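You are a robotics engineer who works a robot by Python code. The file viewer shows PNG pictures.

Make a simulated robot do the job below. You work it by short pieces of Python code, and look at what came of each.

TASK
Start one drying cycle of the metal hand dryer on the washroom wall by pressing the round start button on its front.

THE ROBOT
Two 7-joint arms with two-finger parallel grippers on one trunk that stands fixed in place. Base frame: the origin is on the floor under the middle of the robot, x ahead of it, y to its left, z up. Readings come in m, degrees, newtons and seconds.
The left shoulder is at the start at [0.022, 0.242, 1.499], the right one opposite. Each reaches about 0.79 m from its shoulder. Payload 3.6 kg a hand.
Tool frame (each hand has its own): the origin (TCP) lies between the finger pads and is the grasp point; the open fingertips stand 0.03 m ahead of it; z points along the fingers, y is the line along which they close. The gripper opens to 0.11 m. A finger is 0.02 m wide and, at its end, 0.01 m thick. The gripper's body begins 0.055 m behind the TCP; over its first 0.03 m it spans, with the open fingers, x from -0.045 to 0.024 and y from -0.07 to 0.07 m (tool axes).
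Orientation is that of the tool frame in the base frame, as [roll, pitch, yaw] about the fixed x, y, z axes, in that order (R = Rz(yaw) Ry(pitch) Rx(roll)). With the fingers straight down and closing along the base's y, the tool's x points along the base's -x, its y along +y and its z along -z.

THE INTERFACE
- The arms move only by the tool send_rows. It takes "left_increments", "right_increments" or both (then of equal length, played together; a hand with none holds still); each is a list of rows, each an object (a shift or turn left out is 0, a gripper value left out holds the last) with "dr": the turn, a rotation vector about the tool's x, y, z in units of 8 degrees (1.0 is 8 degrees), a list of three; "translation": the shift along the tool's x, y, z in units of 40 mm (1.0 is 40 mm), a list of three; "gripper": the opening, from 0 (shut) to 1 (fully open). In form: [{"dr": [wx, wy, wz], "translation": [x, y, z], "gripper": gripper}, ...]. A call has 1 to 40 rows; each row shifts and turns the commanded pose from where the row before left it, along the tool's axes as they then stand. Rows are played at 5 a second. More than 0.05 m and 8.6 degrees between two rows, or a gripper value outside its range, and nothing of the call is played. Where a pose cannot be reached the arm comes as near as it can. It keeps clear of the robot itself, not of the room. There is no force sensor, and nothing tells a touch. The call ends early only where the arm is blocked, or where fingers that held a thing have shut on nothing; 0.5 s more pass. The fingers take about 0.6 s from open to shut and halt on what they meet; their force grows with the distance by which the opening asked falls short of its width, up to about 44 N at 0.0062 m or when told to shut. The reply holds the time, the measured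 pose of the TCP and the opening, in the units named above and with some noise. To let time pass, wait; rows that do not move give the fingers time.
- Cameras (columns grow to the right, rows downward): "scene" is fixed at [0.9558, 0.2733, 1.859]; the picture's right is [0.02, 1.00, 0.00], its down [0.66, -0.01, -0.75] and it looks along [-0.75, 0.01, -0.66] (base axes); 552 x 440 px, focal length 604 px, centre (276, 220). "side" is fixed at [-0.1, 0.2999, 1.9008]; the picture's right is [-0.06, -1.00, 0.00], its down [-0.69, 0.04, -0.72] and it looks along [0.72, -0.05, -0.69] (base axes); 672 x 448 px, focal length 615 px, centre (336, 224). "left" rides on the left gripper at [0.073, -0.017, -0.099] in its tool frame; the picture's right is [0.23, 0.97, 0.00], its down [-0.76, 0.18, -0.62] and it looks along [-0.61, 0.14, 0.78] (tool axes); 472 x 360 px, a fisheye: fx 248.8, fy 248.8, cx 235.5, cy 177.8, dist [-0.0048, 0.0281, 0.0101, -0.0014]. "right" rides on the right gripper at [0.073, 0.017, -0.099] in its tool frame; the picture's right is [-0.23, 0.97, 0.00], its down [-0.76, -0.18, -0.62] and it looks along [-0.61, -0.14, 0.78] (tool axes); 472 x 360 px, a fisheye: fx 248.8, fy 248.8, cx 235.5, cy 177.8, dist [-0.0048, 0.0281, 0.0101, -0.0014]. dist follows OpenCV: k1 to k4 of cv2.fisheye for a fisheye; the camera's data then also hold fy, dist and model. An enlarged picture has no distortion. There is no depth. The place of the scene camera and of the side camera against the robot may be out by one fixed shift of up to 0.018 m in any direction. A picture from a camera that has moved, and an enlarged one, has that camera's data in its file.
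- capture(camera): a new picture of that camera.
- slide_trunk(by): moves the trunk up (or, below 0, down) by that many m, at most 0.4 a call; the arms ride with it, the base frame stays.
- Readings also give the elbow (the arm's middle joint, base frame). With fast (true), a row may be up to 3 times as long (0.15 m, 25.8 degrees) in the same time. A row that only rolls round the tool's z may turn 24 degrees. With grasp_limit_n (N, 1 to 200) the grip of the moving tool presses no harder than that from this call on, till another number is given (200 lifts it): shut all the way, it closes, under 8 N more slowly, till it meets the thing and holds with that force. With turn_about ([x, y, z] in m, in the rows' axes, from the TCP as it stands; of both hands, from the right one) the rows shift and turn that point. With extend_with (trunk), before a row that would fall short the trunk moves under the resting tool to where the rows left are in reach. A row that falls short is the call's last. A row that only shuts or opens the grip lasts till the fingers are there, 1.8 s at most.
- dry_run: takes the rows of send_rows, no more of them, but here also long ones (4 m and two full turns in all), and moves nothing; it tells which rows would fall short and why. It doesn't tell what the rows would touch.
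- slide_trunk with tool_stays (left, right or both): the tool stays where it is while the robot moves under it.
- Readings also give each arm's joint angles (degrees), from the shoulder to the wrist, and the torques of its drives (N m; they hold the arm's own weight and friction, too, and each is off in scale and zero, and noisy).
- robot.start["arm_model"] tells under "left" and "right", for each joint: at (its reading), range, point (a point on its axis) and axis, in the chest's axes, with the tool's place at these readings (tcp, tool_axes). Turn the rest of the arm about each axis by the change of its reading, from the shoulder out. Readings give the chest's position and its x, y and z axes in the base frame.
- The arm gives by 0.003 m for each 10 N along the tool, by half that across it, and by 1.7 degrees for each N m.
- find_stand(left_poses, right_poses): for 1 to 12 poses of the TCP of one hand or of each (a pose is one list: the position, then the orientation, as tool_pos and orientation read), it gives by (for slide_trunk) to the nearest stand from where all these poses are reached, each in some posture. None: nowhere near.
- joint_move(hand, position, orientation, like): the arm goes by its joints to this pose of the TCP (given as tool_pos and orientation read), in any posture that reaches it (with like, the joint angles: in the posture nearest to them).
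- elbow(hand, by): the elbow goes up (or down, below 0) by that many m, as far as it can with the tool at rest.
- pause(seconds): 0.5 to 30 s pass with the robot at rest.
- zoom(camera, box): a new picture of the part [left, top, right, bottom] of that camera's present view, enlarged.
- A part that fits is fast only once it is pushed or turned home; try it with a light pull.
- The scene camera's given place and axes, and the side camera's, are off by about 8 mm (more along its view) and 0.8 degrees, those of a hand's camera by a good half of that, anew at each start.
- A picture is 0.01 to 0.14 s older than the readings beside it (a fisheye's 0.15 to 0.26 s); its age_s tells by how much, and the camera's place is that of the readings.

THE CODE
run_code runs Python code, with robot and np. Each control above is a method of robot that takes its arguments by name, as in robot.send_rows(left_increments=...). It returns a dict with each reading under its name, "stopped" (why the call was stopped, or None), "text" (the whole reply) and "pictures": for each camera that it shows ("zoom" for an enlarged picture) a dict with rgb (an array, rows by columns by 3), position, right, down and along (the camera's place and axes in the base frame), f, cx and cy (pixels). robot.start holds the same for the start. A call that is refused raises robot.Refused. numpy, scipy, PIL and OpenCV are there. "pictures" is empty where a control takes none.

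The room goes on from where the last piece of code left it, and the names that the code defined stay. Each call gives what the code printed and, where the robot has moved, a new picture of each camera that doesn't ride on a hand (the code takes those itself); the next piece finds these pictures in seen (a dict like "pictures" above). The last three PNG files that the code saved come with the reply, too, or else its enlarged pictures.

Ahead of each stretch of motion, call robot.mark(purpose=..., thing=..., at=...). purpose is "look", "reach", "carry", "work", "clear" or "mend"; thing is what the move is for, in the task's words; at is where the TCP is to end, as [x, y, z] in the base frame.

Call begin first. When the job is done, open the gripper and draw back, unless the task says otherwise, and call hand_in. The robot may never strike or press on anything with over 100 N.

Request:
begin()

```text
The code runs in /workdir/runs/start0.
t: 0.0
left_tool_pos: [0.3678, 0.377, 1.5158]
left_orientation: [179.9, 0.0, -179.9]
left_gripper_width: 0.1106
left_joint angles: [-11.0, 131.5, 21.0, 101.8, 163.9, -105.0, 55.8]
left_joint torques: [8.06, 8.26, 4.43, -3.62, 0.01, 0.01, 0.08]
left_elbow: [0.0893, 0.4679, 1.7031]
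right_tool_pos: [0.4088, 0.045, 1.4315]
right_orientation: [180.0, -0.1, 180.0]
right_gripper_width: 0.11
right_joint angles: [111.7, 3.1, -94.9, 80.3, -103.7, 109.6, -139.0]
right_joint torques: [14.68, 2.66, 6.11, -1.14, -0.14, -0.13, 0.0]
right_elbow: [0.3143, -0.2279, 1.6103]
trunk travel left (down, up): [-0.612, 0.151]
chest position: [0.0028, -0.0002, 1.5]
chest axes: [[1.0, 0.0, -0.0061], [0.0, 1.0, -0.0002], [0.0061, 0.0002, 1.0]]
at 0 s; pictures: scene, side
```

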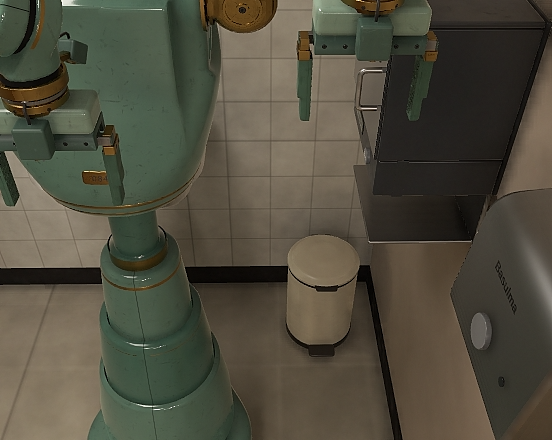

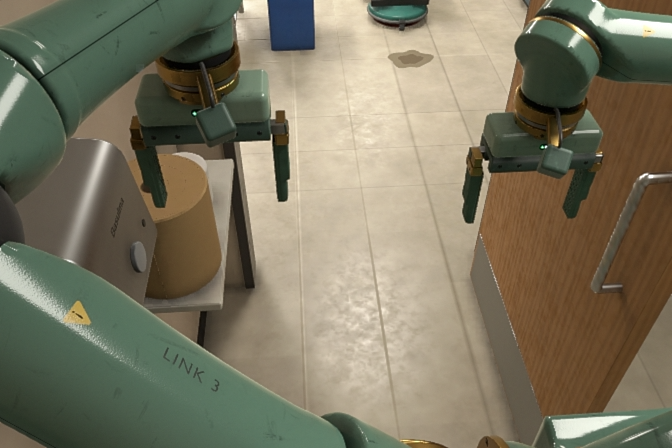

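```python
from PIL import Image
import cv2
print(robot.start.keys())
for k,p in robot.start['pictures'].items():
    print(k,{a:b for a,b in p.items() if a!='rgb'})
z1=robot.zoom(camera='scene',box=[432,270,552,410])['pictures']['zoom']
z2=robot.zoom(camera='side',box=[90,190,190,290])['pictures']['zoom']
for z in (z1,z2): print({a:(b if a!='rgb' else b.shape) for a,b in z.items()})
l0=robot.capture(camera='left')['pictures']['left']
print({a:(b if a!='rgb' else b.shape) for a,b in l0.items()})
Image.fromarray(z1['rgb']).save('z1.png');Image.fromarray(z2['rgb']).save('z2.png');Image.fromarray(l0['rgb']).save('l0.png')
print(robot.start['arm_model'])
```

```text
dict_keys(['stopped', 'text', 't', 'left_tool_pos', 'left_orientation', 'left_gripper_width', 'left_joint angles', 'left_joint torques', 'left_elbow', 'right_tool_pos', 'right_orientation', 'right_gripper_width', 'right_joint angles', 'right_joint torques', 'right_elbow', 'trunk travel left (down, up)', 'chest position', 'chest axes', 'pictures', 'arm_model'])
scene {'position': array([0.9558, 0.2733, 1.859 ]), 'right': array([0.0163, 0.9999, 0.    ]), 'down': array([ 0.6567, -0.0107, -0.754 ]), 'along': array([-0.7539,  0.0123, -0.6568]), 'f': 604.4, 'cx': 276.0, 'cy': 220.0, 'age_s': 0.086}
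right {'position': array([0.3373, 0.0616, 1.5309]), 'right': array([2.273e-01, 9.738e-01, 6.000e-04]), 'down': array([ 0.762 , -0.1782,  0.6227]), 'along': array([ 0.6065, -0.1411, -0.7825]), 'f': 248.8, 'cx': 235.5, 'cy': 177.8, 'fy': 248.8, 'dist': array([-0.0048,  0.0281,  0.0101, -0.0014]), 'model': 'fisheye', 'age_s': 0.24}
left {'position': array([0.2938, 0.3603, 1.6141]), 'right': array([-0.2272,  0.9738,  0.    ]), 'down': array([0.7613, 0.1776, 0.6237]), 'along': array([ 0.6073,  0.1417, -0.7817]), 'f': 248.8, 'cx': 235.5, 'cy': 177.8, 'fy': 248.8, 'dist': array([-0.0048,  0.0281,  0.0101, -0.0014]), 'model': 'fisheye', 'age_s': 0.187}
side {'position': array([-0.1   ,  0.2999,  1.9008]), 'right': array([-0.0636, -0.998 ,  0.    ]), 'down': array([-0.6884,  0.0438, -0.7241]), 'along': array([ 0.7226, -0.046 , -0.6897]), 'f': 615.4, 'cx': 336.0, 'cy': 224.0, 'age_s': 0.083}
{'position': array([0.9558, 0.2733, 1.859 ]), 'right': array([0.0163, 0.9999, 0.    ]), 'down': array([ 0.6567, -0.0107, -0.754 ]), 'along': array([-0.7539,  0.0123, -0.6568]), 'f': 1899.7, 'cx': -315.4, 'cy': -157.1, 'age_s': 0.086, 'rgb': (440, 552, 3)}
{'position': array([-0.1   ,  0.2999,  1.9008]), 'right': array([-0.0636, -0.998 ,  0.    ]), 'down': array([-0.6884,  0.0438, -0.7241]), 'along': array([ 0.7226, -0.046 , -0.6897]), 'f': 2757.1, 'cx': 1214.1, 'cy': 152.3, 'age_s': 0.083, 'rgb': (448, 672, 3)}
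{'position': array([0.2938, 0.3603, 1.6141]), 'right': array([-0.2272,  0.9738,  0.    ]), 'down': array([0.7613, 0.1776, 0.6237]), 'along': array([ 0.6073,  0.1417, -0.7817]), 'f': 248.8, 'cx': 235.5, 'cy': 177.8, 'fy': 248.8, 'dist': array([-0.0048,  0.0281,  0.0101, -0.0014]), 'model': 'fisheye', 'age_s': 0.187, 'rgb': (360, 472, 3)}
{'left': {'at': [-11.01, 131.54, 20.96, 101.77, 163.86, -104.99, 55.82], 'range': [[-66.0, 170.0], [-23.0, 147.0], [-147.0, 147.0], [2.0, 144.0], [-164.0, 164.0], [-164.0, 164.0], [-172.0, 172.0]], 'point': [[0.0195, 0.1734, 0.0003], [0.0195, 0.2414, 0.0003], [0.0313, 0.3115, 0.0613], [0.0871, 0.468, 0.2059], [0.1814, 0.4525, 0.2204], [0.3619, 0.3771, 0.2107], [0.3623, 0.3771, 0.1557]], 'axis': [[0.0, -1.0, -0.0002], [0.9817, 0.0, -0.1906], [-0.1264, -0.7483, -0.6512], [0.2178, 0.6195, -0.7542], [-0.9216, 0.3848, 0.0499], [-0.7195, -0.4875, 0.4947], [-0.0072, -0.0006, 1.0]], 'slides': [False, False, False, False, False, False, False], 'tcp': [0.3633, 0.3772, 0.0207], 'tool_axes': [[-1.0, -0.001, -0.0072], [-0.001, 1.0, 0.0006], [0.0072, 0.0006, -1.0]]}, 'right': {'at': [111.7, 3.06, -94.88, 80.33, -103.68, 109.63, -138.99], 'range': [[-66.0, 170.0], [-23.0, 147.0], [-147.0, 147.0], [2.0, 144.0], [-164.0, 164.0], [-164.0, 164.0], [-172.0, 172.0]], 'point': [[0.0195, -0.174, 0.0002], [0.0195, -0.242, 0.0002], [0.1063, -0.247, 0.0348], [0.3112, -0.2296, 0.1138], [0.3592, -0.1465, 0.125], [0.4053, 0.0438, 0.1258], [0.4056, 0.0439, 0.0708]], 'axis': [[0.0, -1.0, -0.0002], [0.3701, 0.0002, -0.929], [0.9277, -0.0534, 0.3695], [-0.3645, 0.0847, 0.9273], [0.2354, 0.9719, 0.0037], [-0.5656, 0.6536, -0.5029], [0.0055, 0.0007, -1.0]], 'slides': [False, False, False, False, False, False, False], 'tcp': [0.4064, 0.044, -0.0642], 'tool_axes': [[-1.0, -0.0003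, -0.0055], [-0.0003, 1.0, 0.0007], [0.0055, 0.0007, -1.0]]}}
at 0 s; pictures: z1.png, z2.png, l0.png
```

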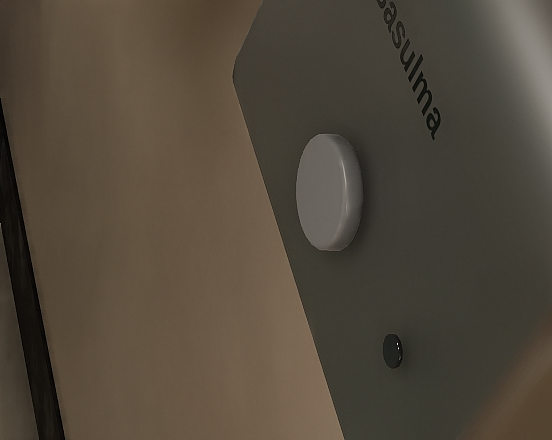

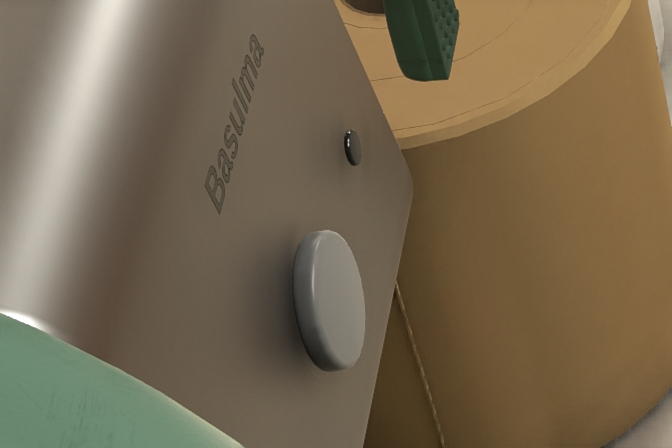

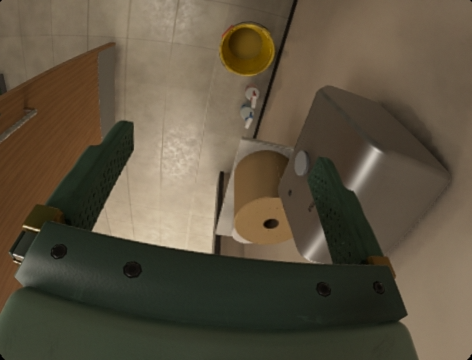

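```python
def ray(p,u,v):
    if p.get('model')=='fisheye':
        K=np.array([[p['f'],0,p['cx']],[0,p['fy'],p['cy']],[0,0,1]])
        x,y=cv2.fisheye.undistortPoints(np.array([[[u,v]]],float),K,np.array(p['dist']))[0,0]
    else:
        x=(u-p['cx'])/p['f'];y=(v-p['cy'])/p['f']
    d=x*p['right']+y*p['down']+p['along']
    return np.array(p['position']),d/np.linalg.norm(d)
def tri(rs):
    A=np.zeros((3,3));b=np.zeros(3)
    for o,d in rs:
        M=np.eye(3)-np.outer(d,d);A+=M;b+=M@o
    X=np.linalg.solve(A,b)
    return X,[float(np.linalg.norm(np.cross(X-o,d))) for o,d in rs]
def proj(p,X):
    d=np.array(X)-p['position'];x,y,z=d@p['right'],d@p['down'],d@p['along']
    if p.get('model')=='fisheye':
        r=np.hypot(x,y);t=np.arctan2(r,z);k=p['dist'];td=t*(1+k[0]*t**2+k[1]*t**4+k[2]*t**6+k[3]*t**8)
        return np.array([p['cx']+p['f']*td*x/r,p['cy']+p['fy']*td*y/r])
    return np.array([p['cx']+p['f']*x/z,p['cy']+p['f']*y/z])
print(tri([ray(z1,321,192),ray(z2,338,300)]))
print(tri([ray(z1,391,351),ray(z2,354,147)]))
print(tri([ray(z1,321,192),ray(z2,338,300),ray(l0,300,163)]))
z3=robot.zoom(camera='left',box=[260,120,350,220])['pictures']['zoom']
z4=robot.zoom(camera='scene',box=[340,140,552,440])['pictures']['zoom']
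z5=robot.zoom(camera='side',box=[0,110,270,340])['pictures']['zoom']
Image.fromarray(z3['rgb']).save('z3.png');Image.fromarray(z4['rgb']).save('z4.png');Image.fromarray(z5['rgb']).save('z5.png')
print({a:(b if a!='rgb' else b.shape) for a,b in z3.items()})
```

```text
(array([0.4987908 , 0.52832881, 1.28128873]), [0.0038728212029413302, 0.0038728212029413046])
(array([0.56897846, 0.53482123, 1.28002479]), [0.00402005070186546, 0.004020050701865501])
(array([0.49907499, 0.52566779, 1.27993452]), [0.0010134205846861989, 0.006838877517362128, 0.005950176291592391])
{'position': array([0.2938, 0.3603, 1.6141]), 'right': array([-0.2272,  0.9738,  0.    ]), 'down': array([0.7613, 0.1776, 0.6237]), 'along': array([ 0.6073,  0.1417, -0.7817]), 'f': 1074.9, 'cx': -88.8, 'cy': 273.7, 'age_s': 0.187, 'rgb': (472, 472, 3)}
at 0 s; pictures: z3.png, z4.png, z5.png
```

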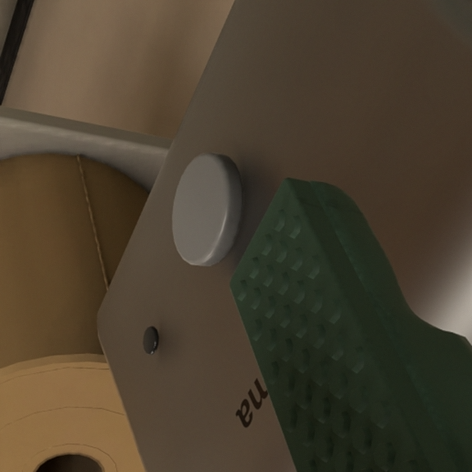

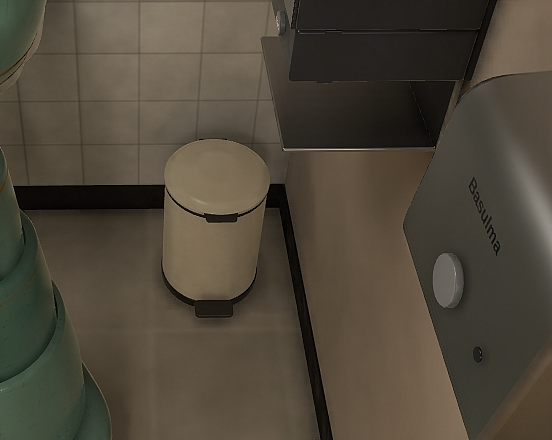

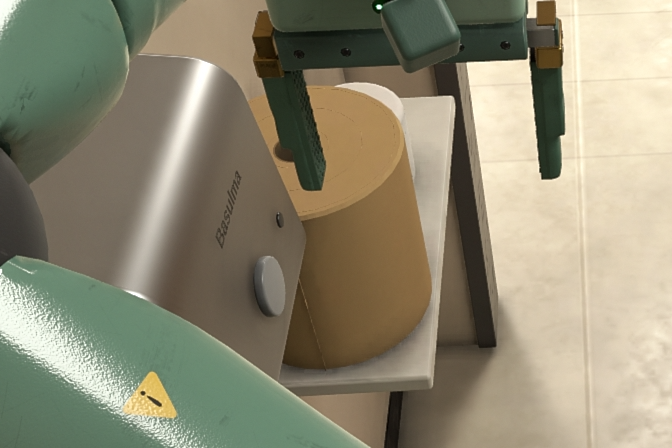

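```python
def onplane(r,ax,val):
    o,d=r;return o+d*(val-o[ax])/d[ax]
print('baseboard',onplane(ray(z4,280,212),2,0),onplane(ray(z4,318,438),2,0))
print('baseboard left cam',onplane(ray(l0,293,2),2,0),onplane(ray(l0,254,137),2,0))
for nm,rs in {'btn':[ray(z1,321,192),ray(z2,338,300),ray(z3,200,209)],'led':[ray(z1,391,351),ray(z2,354,147),ray(z3,150,340)],
  'a':[ray(z1,437,137),ray(z2,262,50),ray(z3,243,420)],'B':[ray(z4,468,192),ray(z2,217,212)], 'Btop':[ray(z4,473,178),ray(z2,206,185)]}.items():
    print(nm,tri(rs))
    print('   ',tri(rs[:2]))
z6=robot.zoom(camera='scene',box=[445,295,520,368])['pictures']['zoom']
z7=robot.zoom(camera='side',box=[100,220,175,295])['pictures']['zoom']
Image.fromarray(z6['rgb']).save('z6.png');Image.fromarray(z7['rgb']).save('z7.png')
r0=robot.capture(camera='right')['pictures']['right']
Image.fromarray(r0['rgb']).resize((944,720)).save('r0.png')
```

```text
baseboard [-0.76191359  0.67907436  0.        ] [-0.07051     0.67542648  0.        ]
baseboard left cam [0.15314746 0.68230928 0.        ] [1.13994176 0.69851458 0.        ]
btn (array([0.4989831 , 0.5260658 , 1.28006471]), [0.0013767763534924806, 0.006423327023275422, 0.005115591180039381])
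    (array([0.4987908 , 0.52832881, 1.28128873]), [0.0038728212029413302, 0.0038728212029413046])
led (array([0.56882116, 0.53272045, 1.27840297]), [0.001478565577178019, 0.0066113651639073505, 0.005168018485352777])
    (array([0.56897846, 0.53482123, 1.28002479]), [0.00402005070186546, 0.004020050701865501])
a (array([0.53431272, 0.53983543, 1.35339703]), [0.0009454719886539561, 0.004903746765416934, 0.004304080764983731])
    (array([0.53348772, 0.54178085, 1.35424974]), [0.0027636586184648514, 0.0027636586184648596])
B (array([0.46649747, 0.54094044, 1.35190236]), [0.004347898851606615, 0.00434789885160665])
    (array([0.46649747, 0.54094044, 1.35190236]), [0.004347898851606615, 0.00434789885160665])
Btop (array([0.46431762, 0.54134086, 1.3650443 ]), [0.0033102257270984903, 0.003310225727098839])
    (array([0.46431762, 0.54134086, 1.3650443 ]), [0.0033102257270984903, 0.003310225727098839])
at 0 s; pictures: z6.png, z7.png, r0.png
```

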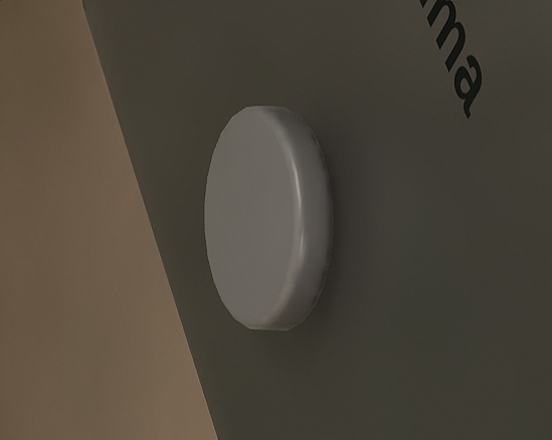

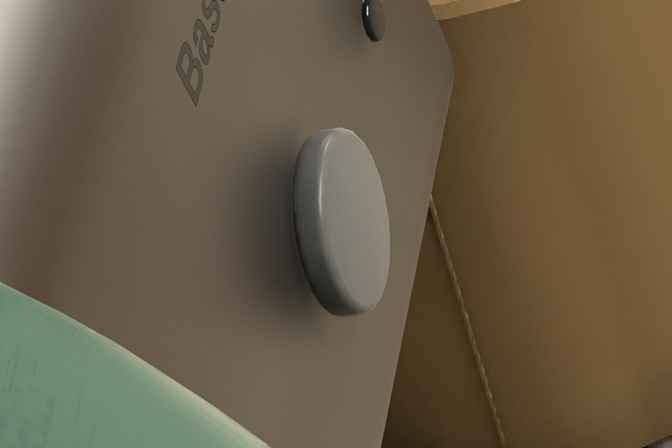

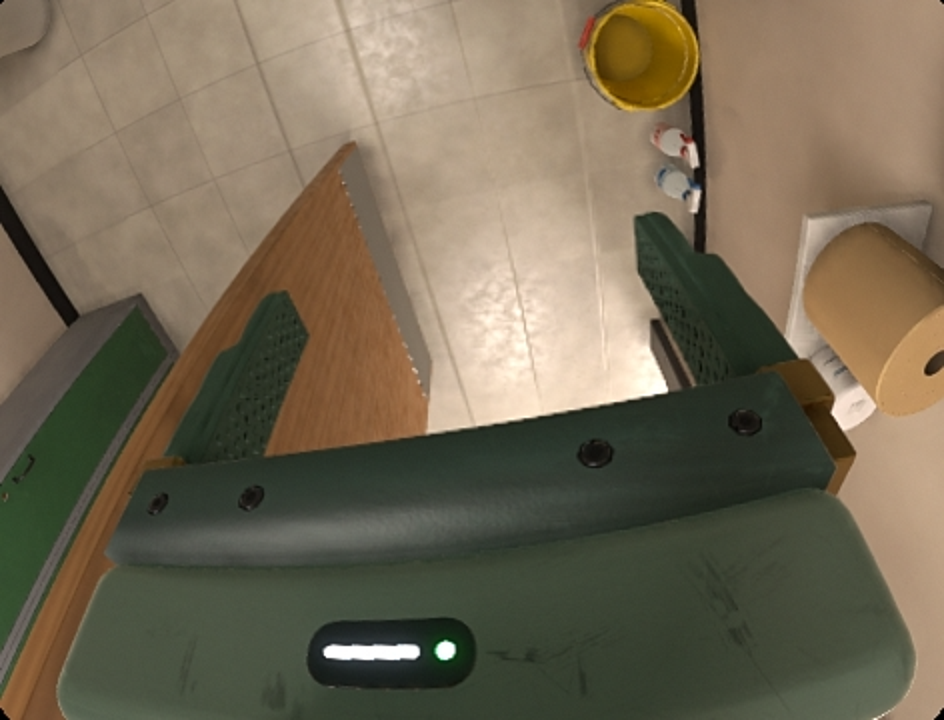

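```python
from scipy.spatial.transform import Rotation as Rot
from scipy.optimize import least_squares
sc=robot.start['pictures']['scene'];sd=robot.start['pictures']['side']
print('disp',onplane(ray(sc,497,195),1,.69),onplane(ray(sc,548,25),1,.69),onplane(ray(sc,374,193),0,.1),onplane(ray(sc,388,56),0,.1),onplane(ray(sc,369,241),0,.1))
print('dryer',onplane(ray(sc,451,294),1,.538),onplane(ray(z5,305,238),1,.538),onplane(ray(z5,200,68),1,.55),onplane(ray(l0,450,180),1,.69),onplane(ray(l0,375,152),1,.55))
# circle fit per camera
pts={'z6':(z6,[(250,108),(222,133),(208,172),(205,215),(211,264),(228,309),(252,329),(281,305),(298,255),(301,208),(295,160),(275,118)]),
'z7':(z7,[(340,128),(324,148),(319,190),(324,240),(340,289),(363,311),(383,290),(390,245),(385,195),(368,150)])}
for k,(p,P) in pts.items():
    def res(q):
        c=np.array([q[0],.527,q[1]]);n=np.array([0,-1,0.])
        o=[]
        for u,v in P:
            a,d=ray(p,u,v);X=a+d*((c-a)@n)/(d@n);o.append(np.linalg.norm(X-c)-q[2])
        return o
    s=least_squares(res,[.5,1.28,.02]);print(k,s.x,np.round(s.fun*1000,1))
def Rof(o): return Rot.from_euler('xyz',o,degrees=True)
def rows_from(p0,R0,poses,grips=None):
    rows=[];p=np.array(p0);R=R0
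    for i,(q,S) in enumerate(poses):
        r={'translation':(R.inv().apply(q-p)/.04).tolist(),'dr':((R.inv()*S).as_rotvec(degrees=True)/8).tolist()}
        if grips is not None: r['gripper']=float(grips[i])
        rows.append(r);p=q;R=S
    return rows
p0=np.array(robot.start['left_tool_pos']);R0=Rof(robot.start['left_orientation'])
Rg=Rot.from_matrix(np.array([[-1,0,0],[0,0,1],[0,1,0]]).T)
def line(p0,R0,p1,R1,n):
    rv=(R0.inv()*R1).as_rotvec()
    return [(p0+(p1-p0)*s,R0*Rot.from_rotvec(rv*s)) for s in np.linspace(0,1,n+1)[1:]]
pre=np.array([.499,.445,1.28])
poses=line(p0,R0,pre,Rg,13)+line(pre,Rg,pre+[0,.06,0],Rg,3)
d=robot.dry_run(left_increments=rows_from(p0,R0,poses));print(d)
```

```text
disp [0.1021493  0.69       1.16998959] [0.09828084 0.69       1.48900924] [0.1        0.46505745 1.17584853] [0.1        0.45798083 1.44245609] [0.1        0.46803408 1.05673556]
dryer [0.36670604 0.538      1.19913898] [0.60983301 0.538      1.22268369] [0.53929708 0.55       1.44412345] [0.38801517 0.69       1.41011712] [0.39094659 0.55       1.39323776]
z6 [0.49435343 1.27468262 0.02573334] [-3.9 -3.6  0.7  2.9  3.   0.5 -2.9 -3.9  0.4  2.9  3.6  0.4]
z7 [0.48785065 1.29521471 0.02523953] [-2.7  2.9  3.9  1.  -3.9 -3.6  2.2  4.5  1.2 -5.4]
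{'stopped': None, 'text': 'left hand would fall short: row 10, 11, 12, 13 (row 10: joint 1, 2 at its end (1 is at the shoulder); short by 0.006 m and 2.0 degrees; another posture of the arm reaches the last pose; with extend_with the robot looks for a place from which the rows are in reach)', 'left hand would fall short': 'row 10, 11, 12, 13 (row 10: joint 1, 2 at its end (1 is at the shoulder); short by 0.006 m and 2.0 degrees; another posture of the arm reaches the last pose; with extend_with the robot looks for a place from which the rows are in reach)', 'pictures': {}}
at 0 s; pictures: scene, side
```

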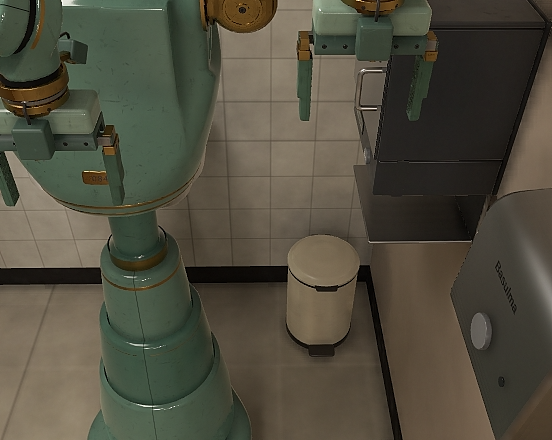

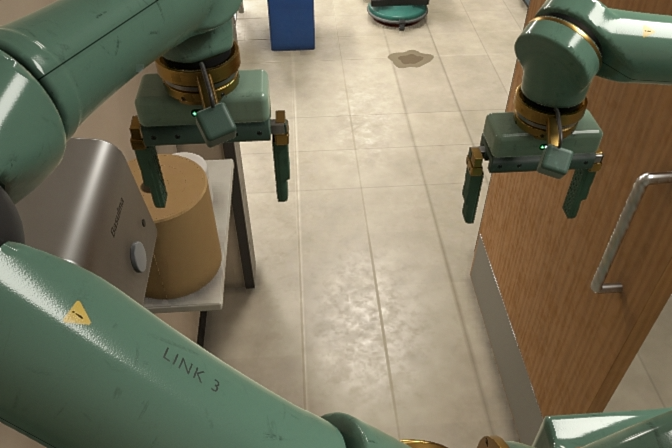

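```python
M=robot.start['arm_model']['left'];at=np.array(M['at']);PT=np.array(M['point']);AX=np.array(M['axis']);RNG=np.array(M['range'])
Cp=np.array(robot.start['chest position']);CA=np.array(robot.start['chest axes']).T
def fk(q):
    R=np.eye(3);t=np.zeros(3);ps=[]
    for i in range(7):
        ps.append(Cp+CA@(R@PT[i]+t))
        Ri=Rot.from_rotvec(AX[i]/np.linalg.norm(AX[i])*np.radians(q[i]-at[i])).as_matrix()
        t=R@(PT[i]-Ri@PT[i])+t;R=R@Ri
    return Cp+CA@(R@np.array(M['tcp'])+t),Rot.from_matrix(CA@R@np.array(M['tool_axes']).T),np.array(ps)
print(fk(at)[0],fk(at)[1].as_euler('xyz',degrees=True),fk(at)[2])
B=np.array([.499,.527,1.28])
def Rgoal(down,fwd,roll):
    return Rot.from_euler('z',-fwd,degrees=True)*Rot.from_euler('x',-down,degrees=True)*Rg*Rot.from_euler('z',roll,degrees=True)
for down,fwd in [(0,0),(0,20),(15,0),(15,15),(30,0),(25,20)]:
  for roll in (-90,-45,0,45,90):
    R=Rgoal(down,fwd,roll);touch=B-R.apply([0,0,.03]);pre=touch-[0,.05,0]
    poses=line(p0,R0,pre,R,18)+line(pre,R,touch+[0,.012,0],R,3)
    d=robot.dry_run(left_increments=rows_from(p0,R0,poses))
    print(down,fwd,roll,round(np.degrees((R0.inv()*R).magnitude())),d['text'][:170])
```

```text
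[0.36622627 0.37700414 1.51840843] [ 1.79976939e+02  6.30282109e-02 -1.79942782e+02] [[0.02230183 0.17320006 1.50014637]
 [0.02230183 0.24120006 1.50013277]
 [0.03447393 0.31131226 1.56104677]
 [0.09115599 0.46784118 1.70527509]
 [0.18554444 0.45234408 1.71920296]
 [0.36598527 0.37694214 1.70841699]
 [0.36604977 0.37693114 1.65341455]]
0 0 -90 120 left hand would fall short: row 14, 15, 16, 17, 18 (row 14: joint 2, 7 at its end (1 is at the shoulder); short by 0.007 m and 4.0 degrees; another posture of the arm rea
0 0 -45 98 left hand would fall short: row 15, 16, 17, 18 (row 15: joint 1, 2 at its end (1 is at the shoulder); short by 0.015 m and 5.0 degrees; another posture of the arm reaches
0 0 0 90 left hand would fall short: row 14, 15, 16, 17, 18 (row 14: joint 1, 2 at its end (1 is at the shoulder); short by 0.007 m and 2.0 degrees; another posture of the arm rea
0 0 45 98 left hand would fall short: row 13, 14, 15, 16, 17, 18 (row 13: joint 1, 2 at its end (1 is at the shoulder); short by 0.005 m and 1.0 degrees; another posture of the arm
0 0 90 120 left hand would fall short: row 12, 13, 14, 15, 16, 17, 18 (row 12: joint 1, 2 at its end (1 is at the shoulder); short by 0.009 m and 3.0 degrees; another posture of the
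0 20 -90 109 left hand would fall short: row 15, 16, 17, 18 (row 15: joint 1, 7 at its end (1 is at the shoulder); short by 0.011 m and 4.0 degrees; another posture of the arm reaches
0 20 -45 93 left hand would fall short: row 16, 17, 18 (row 16: joint 1, 2 at its end (1 is at the shoulder); short by 0.007 m and 2.0 degrees; another posture of the arm reaches the
0 20 0 92 left hand would fall short: row 16, 17, 18 (row 16: joint 1, 2 at its end (1 is at the shoulder); short by 0.012 m and 4.0 degrees; another posture of the arm reaches the
0 20 45 107 left hand would fall short: row 15, 16, 17, 18 (row 15: joint 1, 2 at its end (1 is at the shoulder); short by 0.007 m and 2.0 degrees; another posture of the arm reaches
0 20 90 132 left hand would fall short: row 14, 15, 16, 17, 18 (row 14: joint 1, 2 at its end (1 is at the shoulder); short by 0.009 m and 4.0 degrees; another posture of the arm rea
15 0 -90 112 left hand would fall short: row 16, 17, 18 (row 16: joint 2, 7 at its end (1 is at the shoulder); short by 0.015 m and 6.0 degrees; another posture of the arm reaches the
15 0 -45 86 left hand would fall short: row 16, 17, 18 (row 16: joint 1, 2 at its end (1 is at the shoulder); short by 0.009 m and 3.0 degrees; another posture of the arm reaches the
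15 0 0 75 left hand would fall short: row 16, 17, 18 (row 16: joint 1, 2 at its end (1 is at the shoulder); short by 0.015 m and 4.0 degrees; another posture of the arm reaches the
15 0 45 86 left hand would fall short: row 15, 16, 17, 18 (row 15: joint 1, 2 at its end (1 is at the shoulder); short by 0.009 m and 2.0 degrees; another posture of the arm reaches
15 0 90 112 left hand would fall short: row 14, 15, 16, 17, 18 (row 14: joint 1, 2 at its end (1 is at the shoulder); short by 0.008 m and 3.0 degrees; another posture of the arm rea
15 15 -90 102 left hand would fall short: row 16, 17, 18 (row 16: joint 1, 7 at its end (1 is at the shoulder); short by 0.004 m and 2.0 degrees; another posture of the arm reaches the
15 15 -45 80 left hand would fall short: row 17, 18 (row 17: joint 1, 2 at its end (1 is at the shoulder); short by 0.004 m and 1.0 degrees; another posture of the arm reaches the las
15 15 0 76 left hand would fall short: row 17, 18 (row 17: joint 1, 2 at its end (1 is at the shoulder); short by 0.007 m and 2.0 degrees; another posture of the arm reaches the las
15 15 45 93 left hand would fall short: row 17, 18 (row 17: joint 1, 2 at its end (1 is at the shoulder); short by 0.011 m and 4.0 degrees; another posture of the arm reaches the las
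15 15 90 122 left hand would fall short: row 16, 17, 18 (row 16: joint 1, 2 at its end (1 is at the shoulder); short by 0.007 m and 3.0 degrees; another posture of the arm reaches the
30 0 -90 104 left hand would fall short: row 18 (row 18: joint 1, 2, 7 at its end (1 is at the shoulder); short by 0.014 m and 5.0 degrees; another posture of the arm reaches the last
30 0 -45 74 left hand would fall short: row 18 (row 18: joint 1, 2 at its end (1 is at the shoulder); short by 0.015 m and 4.0 degrees; another posture of the arm reaches the last po
30 0 0 60 left hand would fall short: row 18 (row 18: joint 1, 2 at its end (1 is at the shoulder); short by 0.015 m and 3.0 degrees; another posture of the arm reaches the last po
30 0 45 74 left hand would fall short: row 17, 18 (row 17: joint 1, 2 at its end (1 is at the shoulder); short by 0.006 m and 1.0 degrees; another posture of the arm reaches the las
30 0 90 105 left hand would fall short: row 17, 18 (row 17: joint 1, 2 at its end (1 is at the shoulder); short by 0.012 m and 4.0 degrees; another posture of the arm reaches the las
25 20 -90 92 left hand would fall short: row 18 (row 18: joint 1, 7 at its end (1 is at the shoulder); short by 0.006 m and 3.0 degrees; another posture of the arm reaches the last po
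25 20 -45 69 every row is in reach
25 20 0 68 every row is in reach
25 20 45 89 every row is in reach
25 20 90 122 every row is in reach
at 0 s; pictures: scene, side
```

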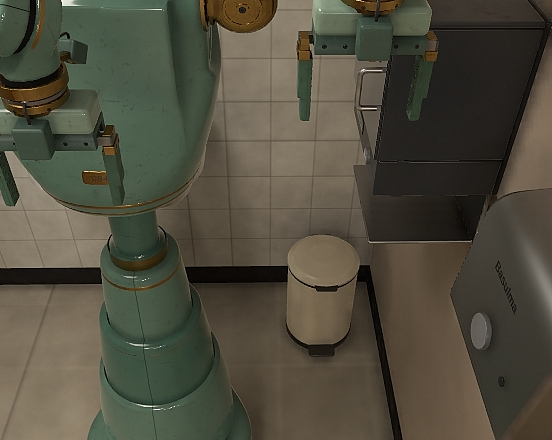

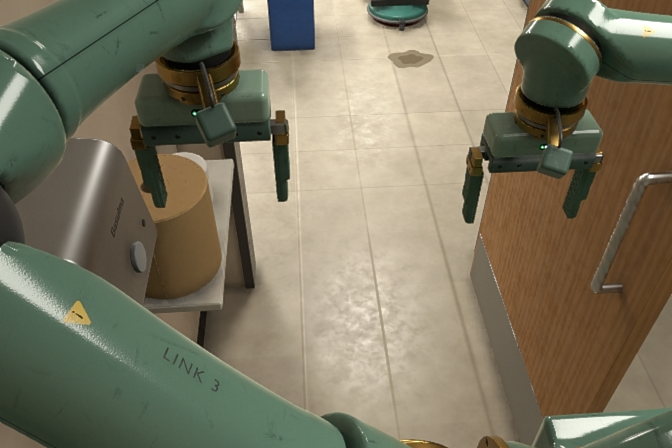

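```python
def ik(p,R,q0,w=1e-4,fix=None):
    def res(q):
        P,S,_=fk(q)
        return np.r_[(P-p)*10,(R.inv()*S).as_rotvec()*2,w*(q-q0)]
    s=least_squares(res,np.clip(q0,RNG[:,0]+.01,RNG[:,1]-.01),bounds=(RNG[:,0],RNG[:,1]),max_nfev=60)
    return s.x,np.linalg.norm(s.fun[:6])
np.set_printoptions(precision=3,suppress=True,linewidth=200)
rng=np.random.default_rng(0)
for cfg in [(0,0,0),(25,20,0)]:
    R=Rgoal(*cfg);pre=B-R.apply([0,0,.03])-[0,.05,0]
    sols=[]
    for i in range(25):
        q,e=ik(pre,R,rng.uniform(RNG[:,0],RNG[:,1]),1e-5)
        if e<2e-3: sols.append(q)
    print(cfg)
    for q in sorted(sols,key=lambda q:np.abs(q-at).max()): print(np.round(q),fk(q)[2][3])
    q=at.copy();print('track')
    for p,S in line(p0,R0,pre,R,9):
        q,e=ik(p,S,q);print(np.round(q),round(e,3),fk(q)[2][3])
```

```text
(0, 0, 0)
[ 93. -18. 147.  70. 143. -80.  78.] [0.325 0.161 1.49 ]
[ 93. -18. 147.  70. 143. -80.  78.] [0.325 0.161 1.49 ]
[ 91. -21. 140.  70. 148. -75.  74.] [0.32  0.147 1.479]
[  40.   24.  -38.   70.    8. -148.   57.] [0.225 0.351 1.288]
[  90.   25. -140.   70.  112. -151.  114.] [0.313 0.356 1.478]
[  33.    9.  -10.   70.  -38. -119.   29.] [0.212 0.283 1.254]
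[  32.    0.    3.   70.  -57. -106.   22.] [0.211 0.244 1.25 ]
[  89.  -23.  136.   70.  -68.   73. -149.] [0.317 0.138 1.471]
[  89.  -23.  136.   70.  -68.   73. -149.] [0.317 0.138 1.471]
[  89.  -23.  136.   70.  -68.   73. -149.] [0.317 0.138 1.471]
[ 34.  15. -21.  70.  65. 130. 124.] [0.215 0.313 1.264]
[  90.  -22.  138.   70.  -72.   74. -148.] [0.319 0.143 1.476]
[  92.  -19.  145.   70.  -80.   78. -147.] [0.323 0.156 1.487]
[  93.  -18.  147.   70.  -82.   80. -147.] [0.325 0.161 1.49 ]
[  93.  -18.  147.   70.  -82.   80. -147.] [0.325 0.161 1.49 ]
[ 36. -14.  26.  70. -89. -85.  16.] [0.221 0.177 1.267]
[  86.   29. -129.   70.  145.  164.  152.] [0.304 0.373 1.46 ]
[ 45.  29. -51.  70.  67. 164. 109.] [0.235 0.373 1.312]
[ 45.  29. -51.  70.  67. 164. 109.] [0.235 0.373 1.312]
track
[ -16.  135.   21.  104.  154. -101.   58.] 0.0 [0.114 0.454 1.711]
[-22. 139.  21. 106. 144. -98.  62.] 0.0 [0.139 0.437 1.715]
[-28. 144.  20. 106. 136. -95.  67.] 0.0 [0.169 0.415 1.716]
[-36. 147.  22. 105. 128. -99.  75.] 0.0 [0.203 0.402 1.699]
[ -46.  147.   27.  103.  122. -109.   86.] 0.0 [0.236 0.4   1.665]
[ -58.  147.   33.   99.  119. -122.   96.] 0.0 [0.265 0.398 1.622]
[ -66.  147.   35.   95.  114. -131.  103.] 0.112 [0.28  0.397 1.587]
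[ -66.  147.   30.   97.  106. -127.  103.] 0.462 [0.279 0.399 1.585]
[ -66.  147.   26.   99.   99. -124.  102.] 0.827 [0.279 0.401 1.584]
(25, 20, 0)
[ -64.  147.   24.  100.   86. -102.   86.] [0.276 0.401 1.591]
[ -64.  147.   24.  100.   86. -102.   86.] [0.276 0.401 1.591]
[ -64.  147.   25.  100.   86. -102.   86.] [0.276 0.402 1.59 ]
[ -66.  144.   28.  100.   86. -105.   86.] [0.272 0.412 1.581]
[  66.   54.  -80.  100.   70. -142.   74.] [0.214 0.476 1.418]
[  66.   54.  -81.  100.   70. -142.   74.] [0.214 0.476 1.419]
[  40.   45.  -44.  100.   48. -144.   54.] [0.191 0.446 1.333]
[  81.   54. -101.  100.   76. -136.   79.] [0.227 0.475 1.461]
[112. -23. 147. 100. 103. -29.  80.] [0.305 0.136 1.584]
[112. -23. 147. 100. 103. -29.  80.] [0.305 0.136 1.584]
[112. -23. 147. 100. 103. -29.  80.] [0.305 0.136 1.584]
[111. -23. 146. 100. 104. -29.  80.] [0.305 0.134 1.582]
[111. -23. 146. 100. 104. -29.  80.] [0.305 0.134 1.582]
[  25.   15.   -5.  100.   -5. -116.    4.] [0.176 0.32  1.239]
[ 35. -23.  34. 100.  88.  68. 105.] [0.209 0.134 1.272]
[ 33. -21.  30. 100. -51. -72. -36.] [0.205 0.145 1.264]
[ 35. -23.  34. 100. -54. -68. -38.] [0.208 0.134 1.272]
[  87.   53. -109.  100.  160.  133.  164.] [0.233 0.472 1.479]
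[ 37.  42. -38. 100. 111. 142. 118.] [0.187 0.437 1.319]
[ 111.  -23.  146.  100.  -91.   29. -115.] [0.305 0.134 1.582]
track
[ -15.  132.   22.  104.  154. -101.   56.] 0.0 [0.107 0.465 1.703]
[-20. 134.  22. 106. 144. -97.  56.] 0.0 [0.123 0.46  1.7  ]
[-24. 135.  22. 108. 134. -93.  58.] 0.0 [0.142 0.453 1.697]
[-29. 137.  22. 109. 124. -91.  61.] 0.0 [0.162 0.445 1.693]
[-35. 140.  21. 110. 115. -89.  66.] 0.0 [0.186 0.433 1.686]
[-41. 143.  20. 109. 106. -88.  71.] 0.0 [0.211 0.42  1.676]
[-47. 147.  19. 108.  99. -88.  76.] 0.0 [0.237 0.404 1.66 ]
[-55. 147.  21. 105.  92. -95.  82.] 0.0 [0.259 0.402 1.628]
[ -64.  147.   24.  100.   86. -102.   86.] 0.0 [0.276 0.401 1.591]
at 0 s; pictures: none, as the robot has not moved
```

```python
qs=np.array([-60,145,24,100,86,-102,86.])
for down,fwd in [(0,35),(0,45),(10,30),(10,40),(15,30),(20,25),(20,30),(25,25),(25,30),(30,20),(30,25),(35,15),(35,20),(40,0),(40,10),(45,0)]:
    R=Rgoal(down,fwd,0);touch=B-R.apply([0,0,.03]);pre=touch-[0,.045,0]
    q,e=ik(pre,R,qs);q2,e2=ik(touch,R,q)
    poses=line(p0,R0,pre,R,18)+line(pre,R,touch+[0,.012,0],R,3)
    d=robot.dry_run(left_increments=rows_from(p0,R0,poses))
    print(down,fwd,'lean',round(np.degrees(np.arccos(R.apply([0,0,1])[1]))),np.round(q),round(e,3),np.round(q2),fk(q2)[2][3],d['text'][:60])
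```

```text
0 35 lean 35 [ -66.  147.   13.  111.   65. -116.  106.] 0.311 [ -66.  147.    6.  106.   60. -109.  106.] [0.275 0.408 1.579] left hand would fall short: row 17, 18 (row 17: joint 1, 2 a
0 45 lean 45 [ -66.  147.    7.  113.   54. -114.  110.] 0.206 [ -66.  147.    0.  108.   48. -108.  111.] [0.274 0.411 1.579] left hand would fall short: row 18 (row 18: joint 1, 2 at it
10 30 lean 31 [ -66.  147.   18.  107.   72. -110.   99.] 0.127 [ -66.  147.   11.  103.   67. -103.   98.] [0.276 0.406 1.58 ] left hand would fall short: row 18 (row 18: joint 1, 2 at it
10 40 lean 41 [ -66.  147.   12.  110.   60. -108.  102.] 0.0 [ -64.  143.    7.  108.   52. -101.   99.] [0.262 0.425 1.583] every row is in reach
15 30 lean 33 [ -66.  147.   19.  106.   73. -107.   96.] 0.007 [ -65.  142.   15.  104.   65. -101.   91.] [0.262 0.427 1.581] every row is in reach
20 25 lean 32 [ -65.  147.   22.  103.   79. -104.   91.] 0.0 [-64. 141.  19. 101.  72. -98.  85.] [0.259 0.429 1.585] every row is in reach
20 30 lean 36 [ -64.  144.   20.  107.   72. -102.   90.] 0.0 [-62. 139.  17. 104.  65. -96.  84.] [0.249 0.439 1.587] every row is in reach
25 25 lean 35 [-63. 144.  23. 104.  79. -99.  85.] 0.0 [-62. 138.  21. 101.  72. -94.  79.] [0.247 0.441 1.589] every row is in reach
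25 30 lean 38 [-61. 142.  22. 107.  72. -97.  83.] 0.0 [-60. 136.  19. 105.  66. -91.  77.] [0.236 0.451 1.592] every row is in reach
30 20 lean 36 [-62. 143.  26. 100.  86. -97.  80.] 0.0 [-62. 138.  24.  98.  80. -93.  74.] [0.246 0.442 1.589] every row is in reach
30 25 lean 38 [-61. 141.  25. 104.  80. -95.  78.] 0.0 [-60. 136.  22. 101.  74. -90.  72.] [0.235 0.452 1.592] every row is in reach
35 15 lean 38 [-63. 143.  29.  96.  93. -96.  76.] 0.0 [-62. 137.  27.  93.  87. -92.  70.] [0.246 0.443 1.588] every row is in reach
35 20 lean 40 [-61. 141.  28. 100.  87. -94.  74.] 0.0 [-60. 135.  26.  97.  82. -90.  68.] [0.235 0.452 1.591] every row is in reach
40 0 lean 40 [ -66.  146.   32.   83.  110. -101.   76.] 0.0 [-66. 142.  31.  80. 105. -97.  70.] [0.265 0.423 1.579] every row is in reach
40 10 lean 41 [-63. 142.  31.  92.  99. -96.  73.] 0.0 [-63. 137.  31.  89.  94. -93.  66.] [0.246 0.443 1.585] every row is in reach
45 0 lean 45 [-65. 143.  34.  83. 110. -99.  72.] 0.0 [-66. 139.  34.  80. 106. -96.  66.] [0.255 0.435 1.578] every row is in reach
at 0 s; pictures: scene, side
```

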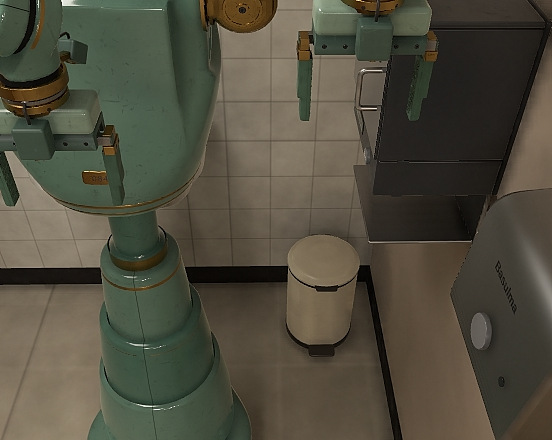

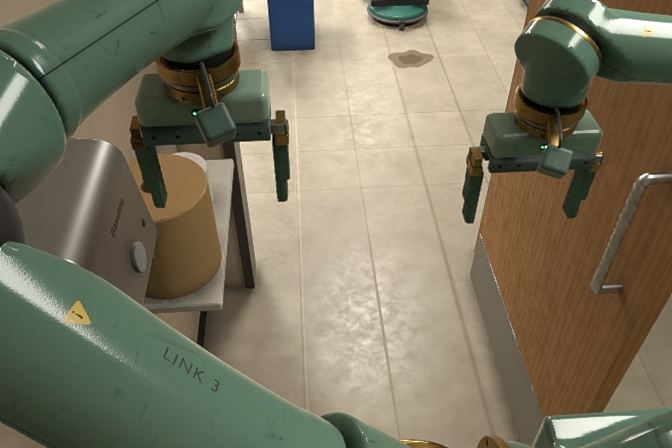

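```python
body=np.array([[x,y,z] for x in(-.045,.024) for y in(-.07,.07) for z in (-.055,-.085)])
tips=np.array([[x,y,.03] for x in(-.01,.01) for y in(-.01,.01)])
for roll in (-60,-45,-30,-15,0,15,30,45,60):
    R=Rgoal(27,22,roll);touch=B-R.apply([0,0,.03]);pre=touch-[0,.045,0]
    cam=touch+R.apply([.073,-.017,-.099])
    poses=line(p0,R0,pre,R,18)+line(pre,R,touch+[0,.012,0],R,3)
    d=robot.dry_run(left_increments=rows_from(p0,R0,poses))
    print(roll,round(np.degrees((R0.inv()*R).magnitude())),'n in tool',R.inv().apply([0,1,0]),'body',round((touch+R.apply(body))[:,1].max(),3),'cam',cam,'tip',round((touch+R.apply(tips))[:,1].max(),4),d['text'][:40])
```

```text
-60 72 n in tool [-0.177  0.535  0.826] body 0.502 cam [0.424 0.398 1.275] tip 0.5341 every row is in reach
-45 67 n in tool [-0.033  0.563  0.826] body 0.498 cam [0.408 0.408 1.282] tip 0.533 every row is in reach
-30 63 n in tool [0.114 0.552 0.826] body 0.498 cam [0.396 0.419 1.293] tip 0.5337 every row is in reach
-15 63 n in tool [0.253 0.504 0.826] body 0.498 cam [0.389 0.43  1.307] tip 0.5346 every row is in reach
0 66 n in tool [0.375 0.421 0.826] body 0.495 cam [0.385 0.441 1.323] tip 0.535 every row is in reach
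15 72 n in tool [0.471 0.31  0.826] body 0.49 cam [0.387 0.45  1.341] tip 0.5348 every row is in reach
30 80 n in tool [0.535 0.177 0.826] body 0.482 cam [0.393 0.456 1.358] tip 0.5341 every row is in reach
45 89 n in tool [0.563 0.033 0.826] body 0.473 cam [0.404 0.461 1.374] tip 0.533 every row is in reach
60 100 n in tool [ 0.552 -0.114  0.826] body 0.478 cam [0.418 0.463 1.387] tip 0.5337 every row is in reach
at 0 s; pictures: scene, side
```

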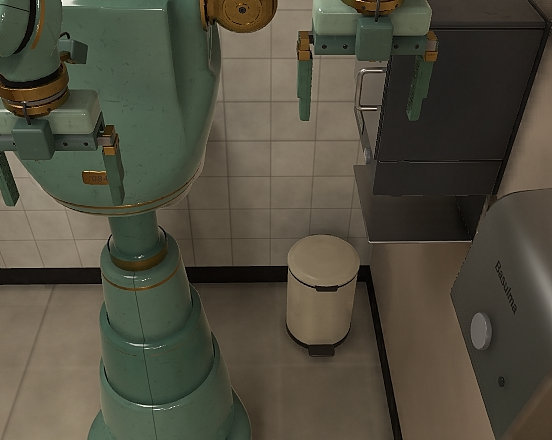

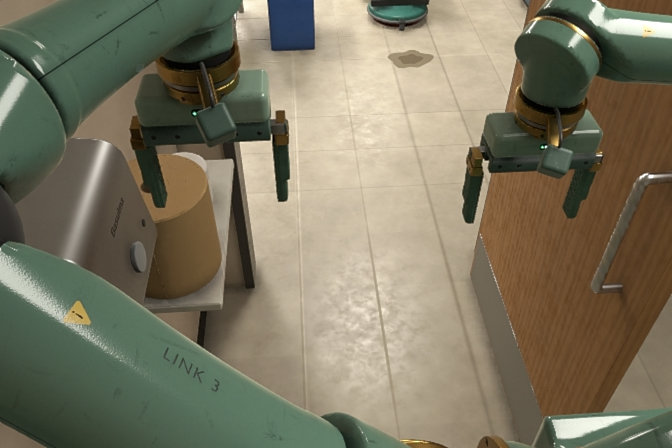

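```python
RP=Rgoal(27,22,48);tipc=np.array([.008,0,.03])
touch=B-RP.apply(tipc);pre=touch-[0,.04,0]
def ease(n,k=3):
    v=np.minimum(np.minimum(np.arange(1,n+1),np.arange(n,0,-1)),k).astype(float);return np.cumsum(v)/v.sum()
def eline(p0,R0,p1,R1,n,k=3):
    rv=(R0.inv()*R1).as_rotvec()
    return [(p0+(p1-p0)*s,R0*Rot.from_rotvec(rv*s)) for s in ease(n,k)]
poses=eline(p0,R0,pre,RP,14)
hull=np.vstack([body,[[.1,-.04,-.099],[.1,.01,-.099],[0,.07,.03],[0,-.07,.03]]])
print('max y of hand',[round((p+S.apply(hull))[:,1].max(),3) for p,S in poses])
rows=rows_from(p0,R0,poses,np.clip(1-np.arange(1,15)/8,0,1))
d=robot.dry_run(left_increments=rows);print(d['text'],pre)
if d['text'].startswith('every'):
    robot.mark(purpose='reach',thing='round start button of the hand dryer',at=pre.tolist())
    r=robot.send_rows(left_increments=rows);print(r['text'])
    l1=robot.capture(camera='left')['pictures']['left']
    Image.fromarray(l1['rgb']).resize((944,720),Image.LANCZOS).save('l1.png');print(proj(l1,B)*2)
    s1=robot.zoom(camera='scene',box=[400,275,530,400])['pictures']['zoom'];Image.fromarray(s1['rgb']).save('s1.png')
```

```text
max y of hand [np.float64(0.45), np.float64(0.456), np.float64(0.464), np.float64(0.47), np.float64(0.476), np.float64(0.48), np.float64(0.483), np.float64(0.485), np.float64(0.486), np.float64(0.486), np.float64(0.486), np.float64(0.484), np.float64(0.483), np.float64(0.483)]
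every row is in reach [0.493 0.458 1.288]
t: 3.8
left_tool_pos: [0.4935, 0.4587, 1.2902]
left_orientation: [127.6, -41.5, 130.8]
left_gripper_width: 0.0
left_joint angles: [-65.5, 141.3, 29.0, 100.7, 82.2, -102.2, 33.7]
left_joint torques: [14.16, 2.52, 3.24, -1.48, -0.55, -0.78, 0.09]
left_elbow: [0.2636, 0.4238, 1.5782]
right_tool_pos: [0.4091, 0.045, 1.4314]
right_orientation: [180.0, -0.1, 180.0]
right_gripper_width: 0.11
right_joint angles: [111.7, 3.0, -94.9, 80.3, -103.7, 109.6, -139.0]
right_joint torques: [14.3, 2.47, 6.58, -1.29, -0.16, -0.13, 0.02]
right_elbow: [0.3143, -0.2279, 1.6103]
left joints allow a turn about the tool's z of: [200.0, -130.0]
trunk travel left (down, up): [-0.612, 0.151]
chest position: [0.003, -0.0003, 1.5002]
chest axes: [[1.0, 0.0, -0.0062], [0.0, 1.0, -0.0001], [0.0062, 0.0001, 1.0]]
[489.814 158.955]
at 4 s; pictures: scene, side, l1.png, s1.png
```

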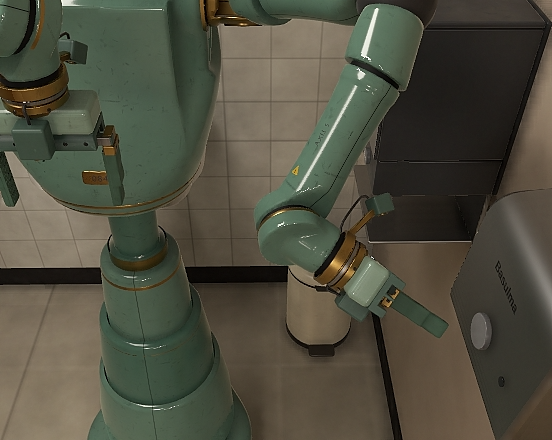

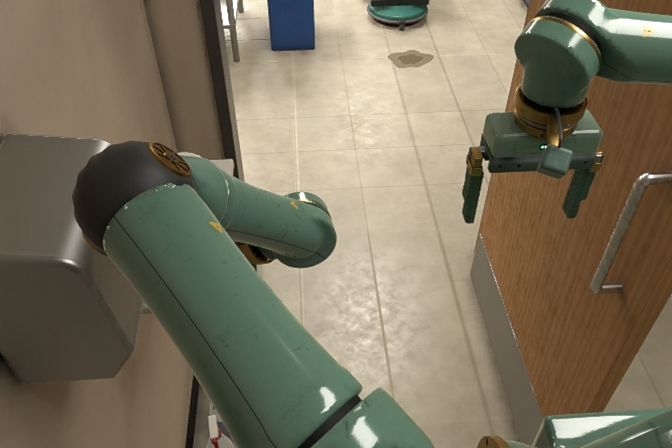

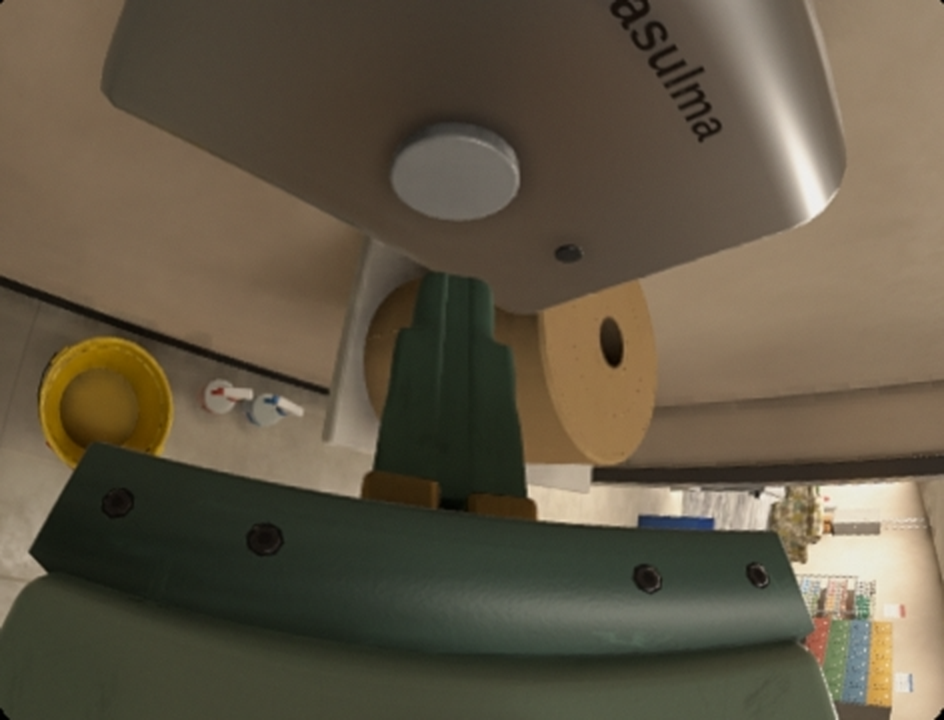

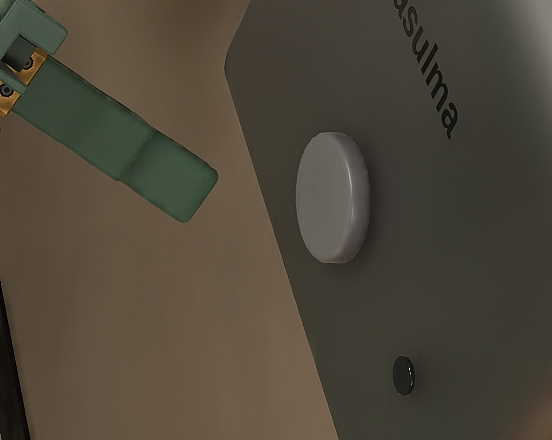

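```python
p1=np.array(r['left_tool_pos']);R1=Rof(r['left_orientation'])
lz=robot.zoom(camera='left',box=[175,45,305,175])['pictures']['zoom']
def draw(p,Xs,name,s=2):
    im=cv2.resize(p['rgb'],None,fx=s,fy=s,interpolation=cv2.INTER_CUBIC)
    for X in Xs:
        u=proj(p,X);print(name,u);cv2.circle(im,tuple(int(round(a*s)) for a in u),3,(255,0,0),-1)
    Image.fromarray(im).save(name)
T=list(p1+R1.apply(tips))+[B]
draw(lz,T,'lz.png');draw(s1,T,'s1m.png')
T0=[p0+R0.apply([x,y,.03]) for x in(-.01,.01) for y in(-.055,.055)]+[np.array(robot.start['right_tool_pos'])+Rof(robot.start['right_orientation']).apply([x,y,.03]) for x in(-.01,.01) for y in(-.055,.055)]
draw(sd,T0,'sdm.png')
```

```text
lz.png [161.614 396.459]
lz.png [261.773 416.301]
lz.png [182.48  303.335]
lz.png [290.679 326.694]
lz.png [250.428 150.113]
s1m.png [179.622 232.229]
s1m.png [196.297 248.889]
s1m.png [212.876 185.066]
s1m.png [230.505 200.439]
s1m.png [330.519 197.755]
sdm.png [284.746 197.22 ]
sdm.png [176.274 201.727]
sdm.png [284.849 210.342]
sdm.png [173.812 215.07 ]
sdm.png [567.809 216.345]
sdm.png [476.673 220.362]
sdm.png [573.565 227.953]
sdm.png [480.621 232.134]
at 4 s; pictures: lz.png, s1m.png, sdm.png
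```

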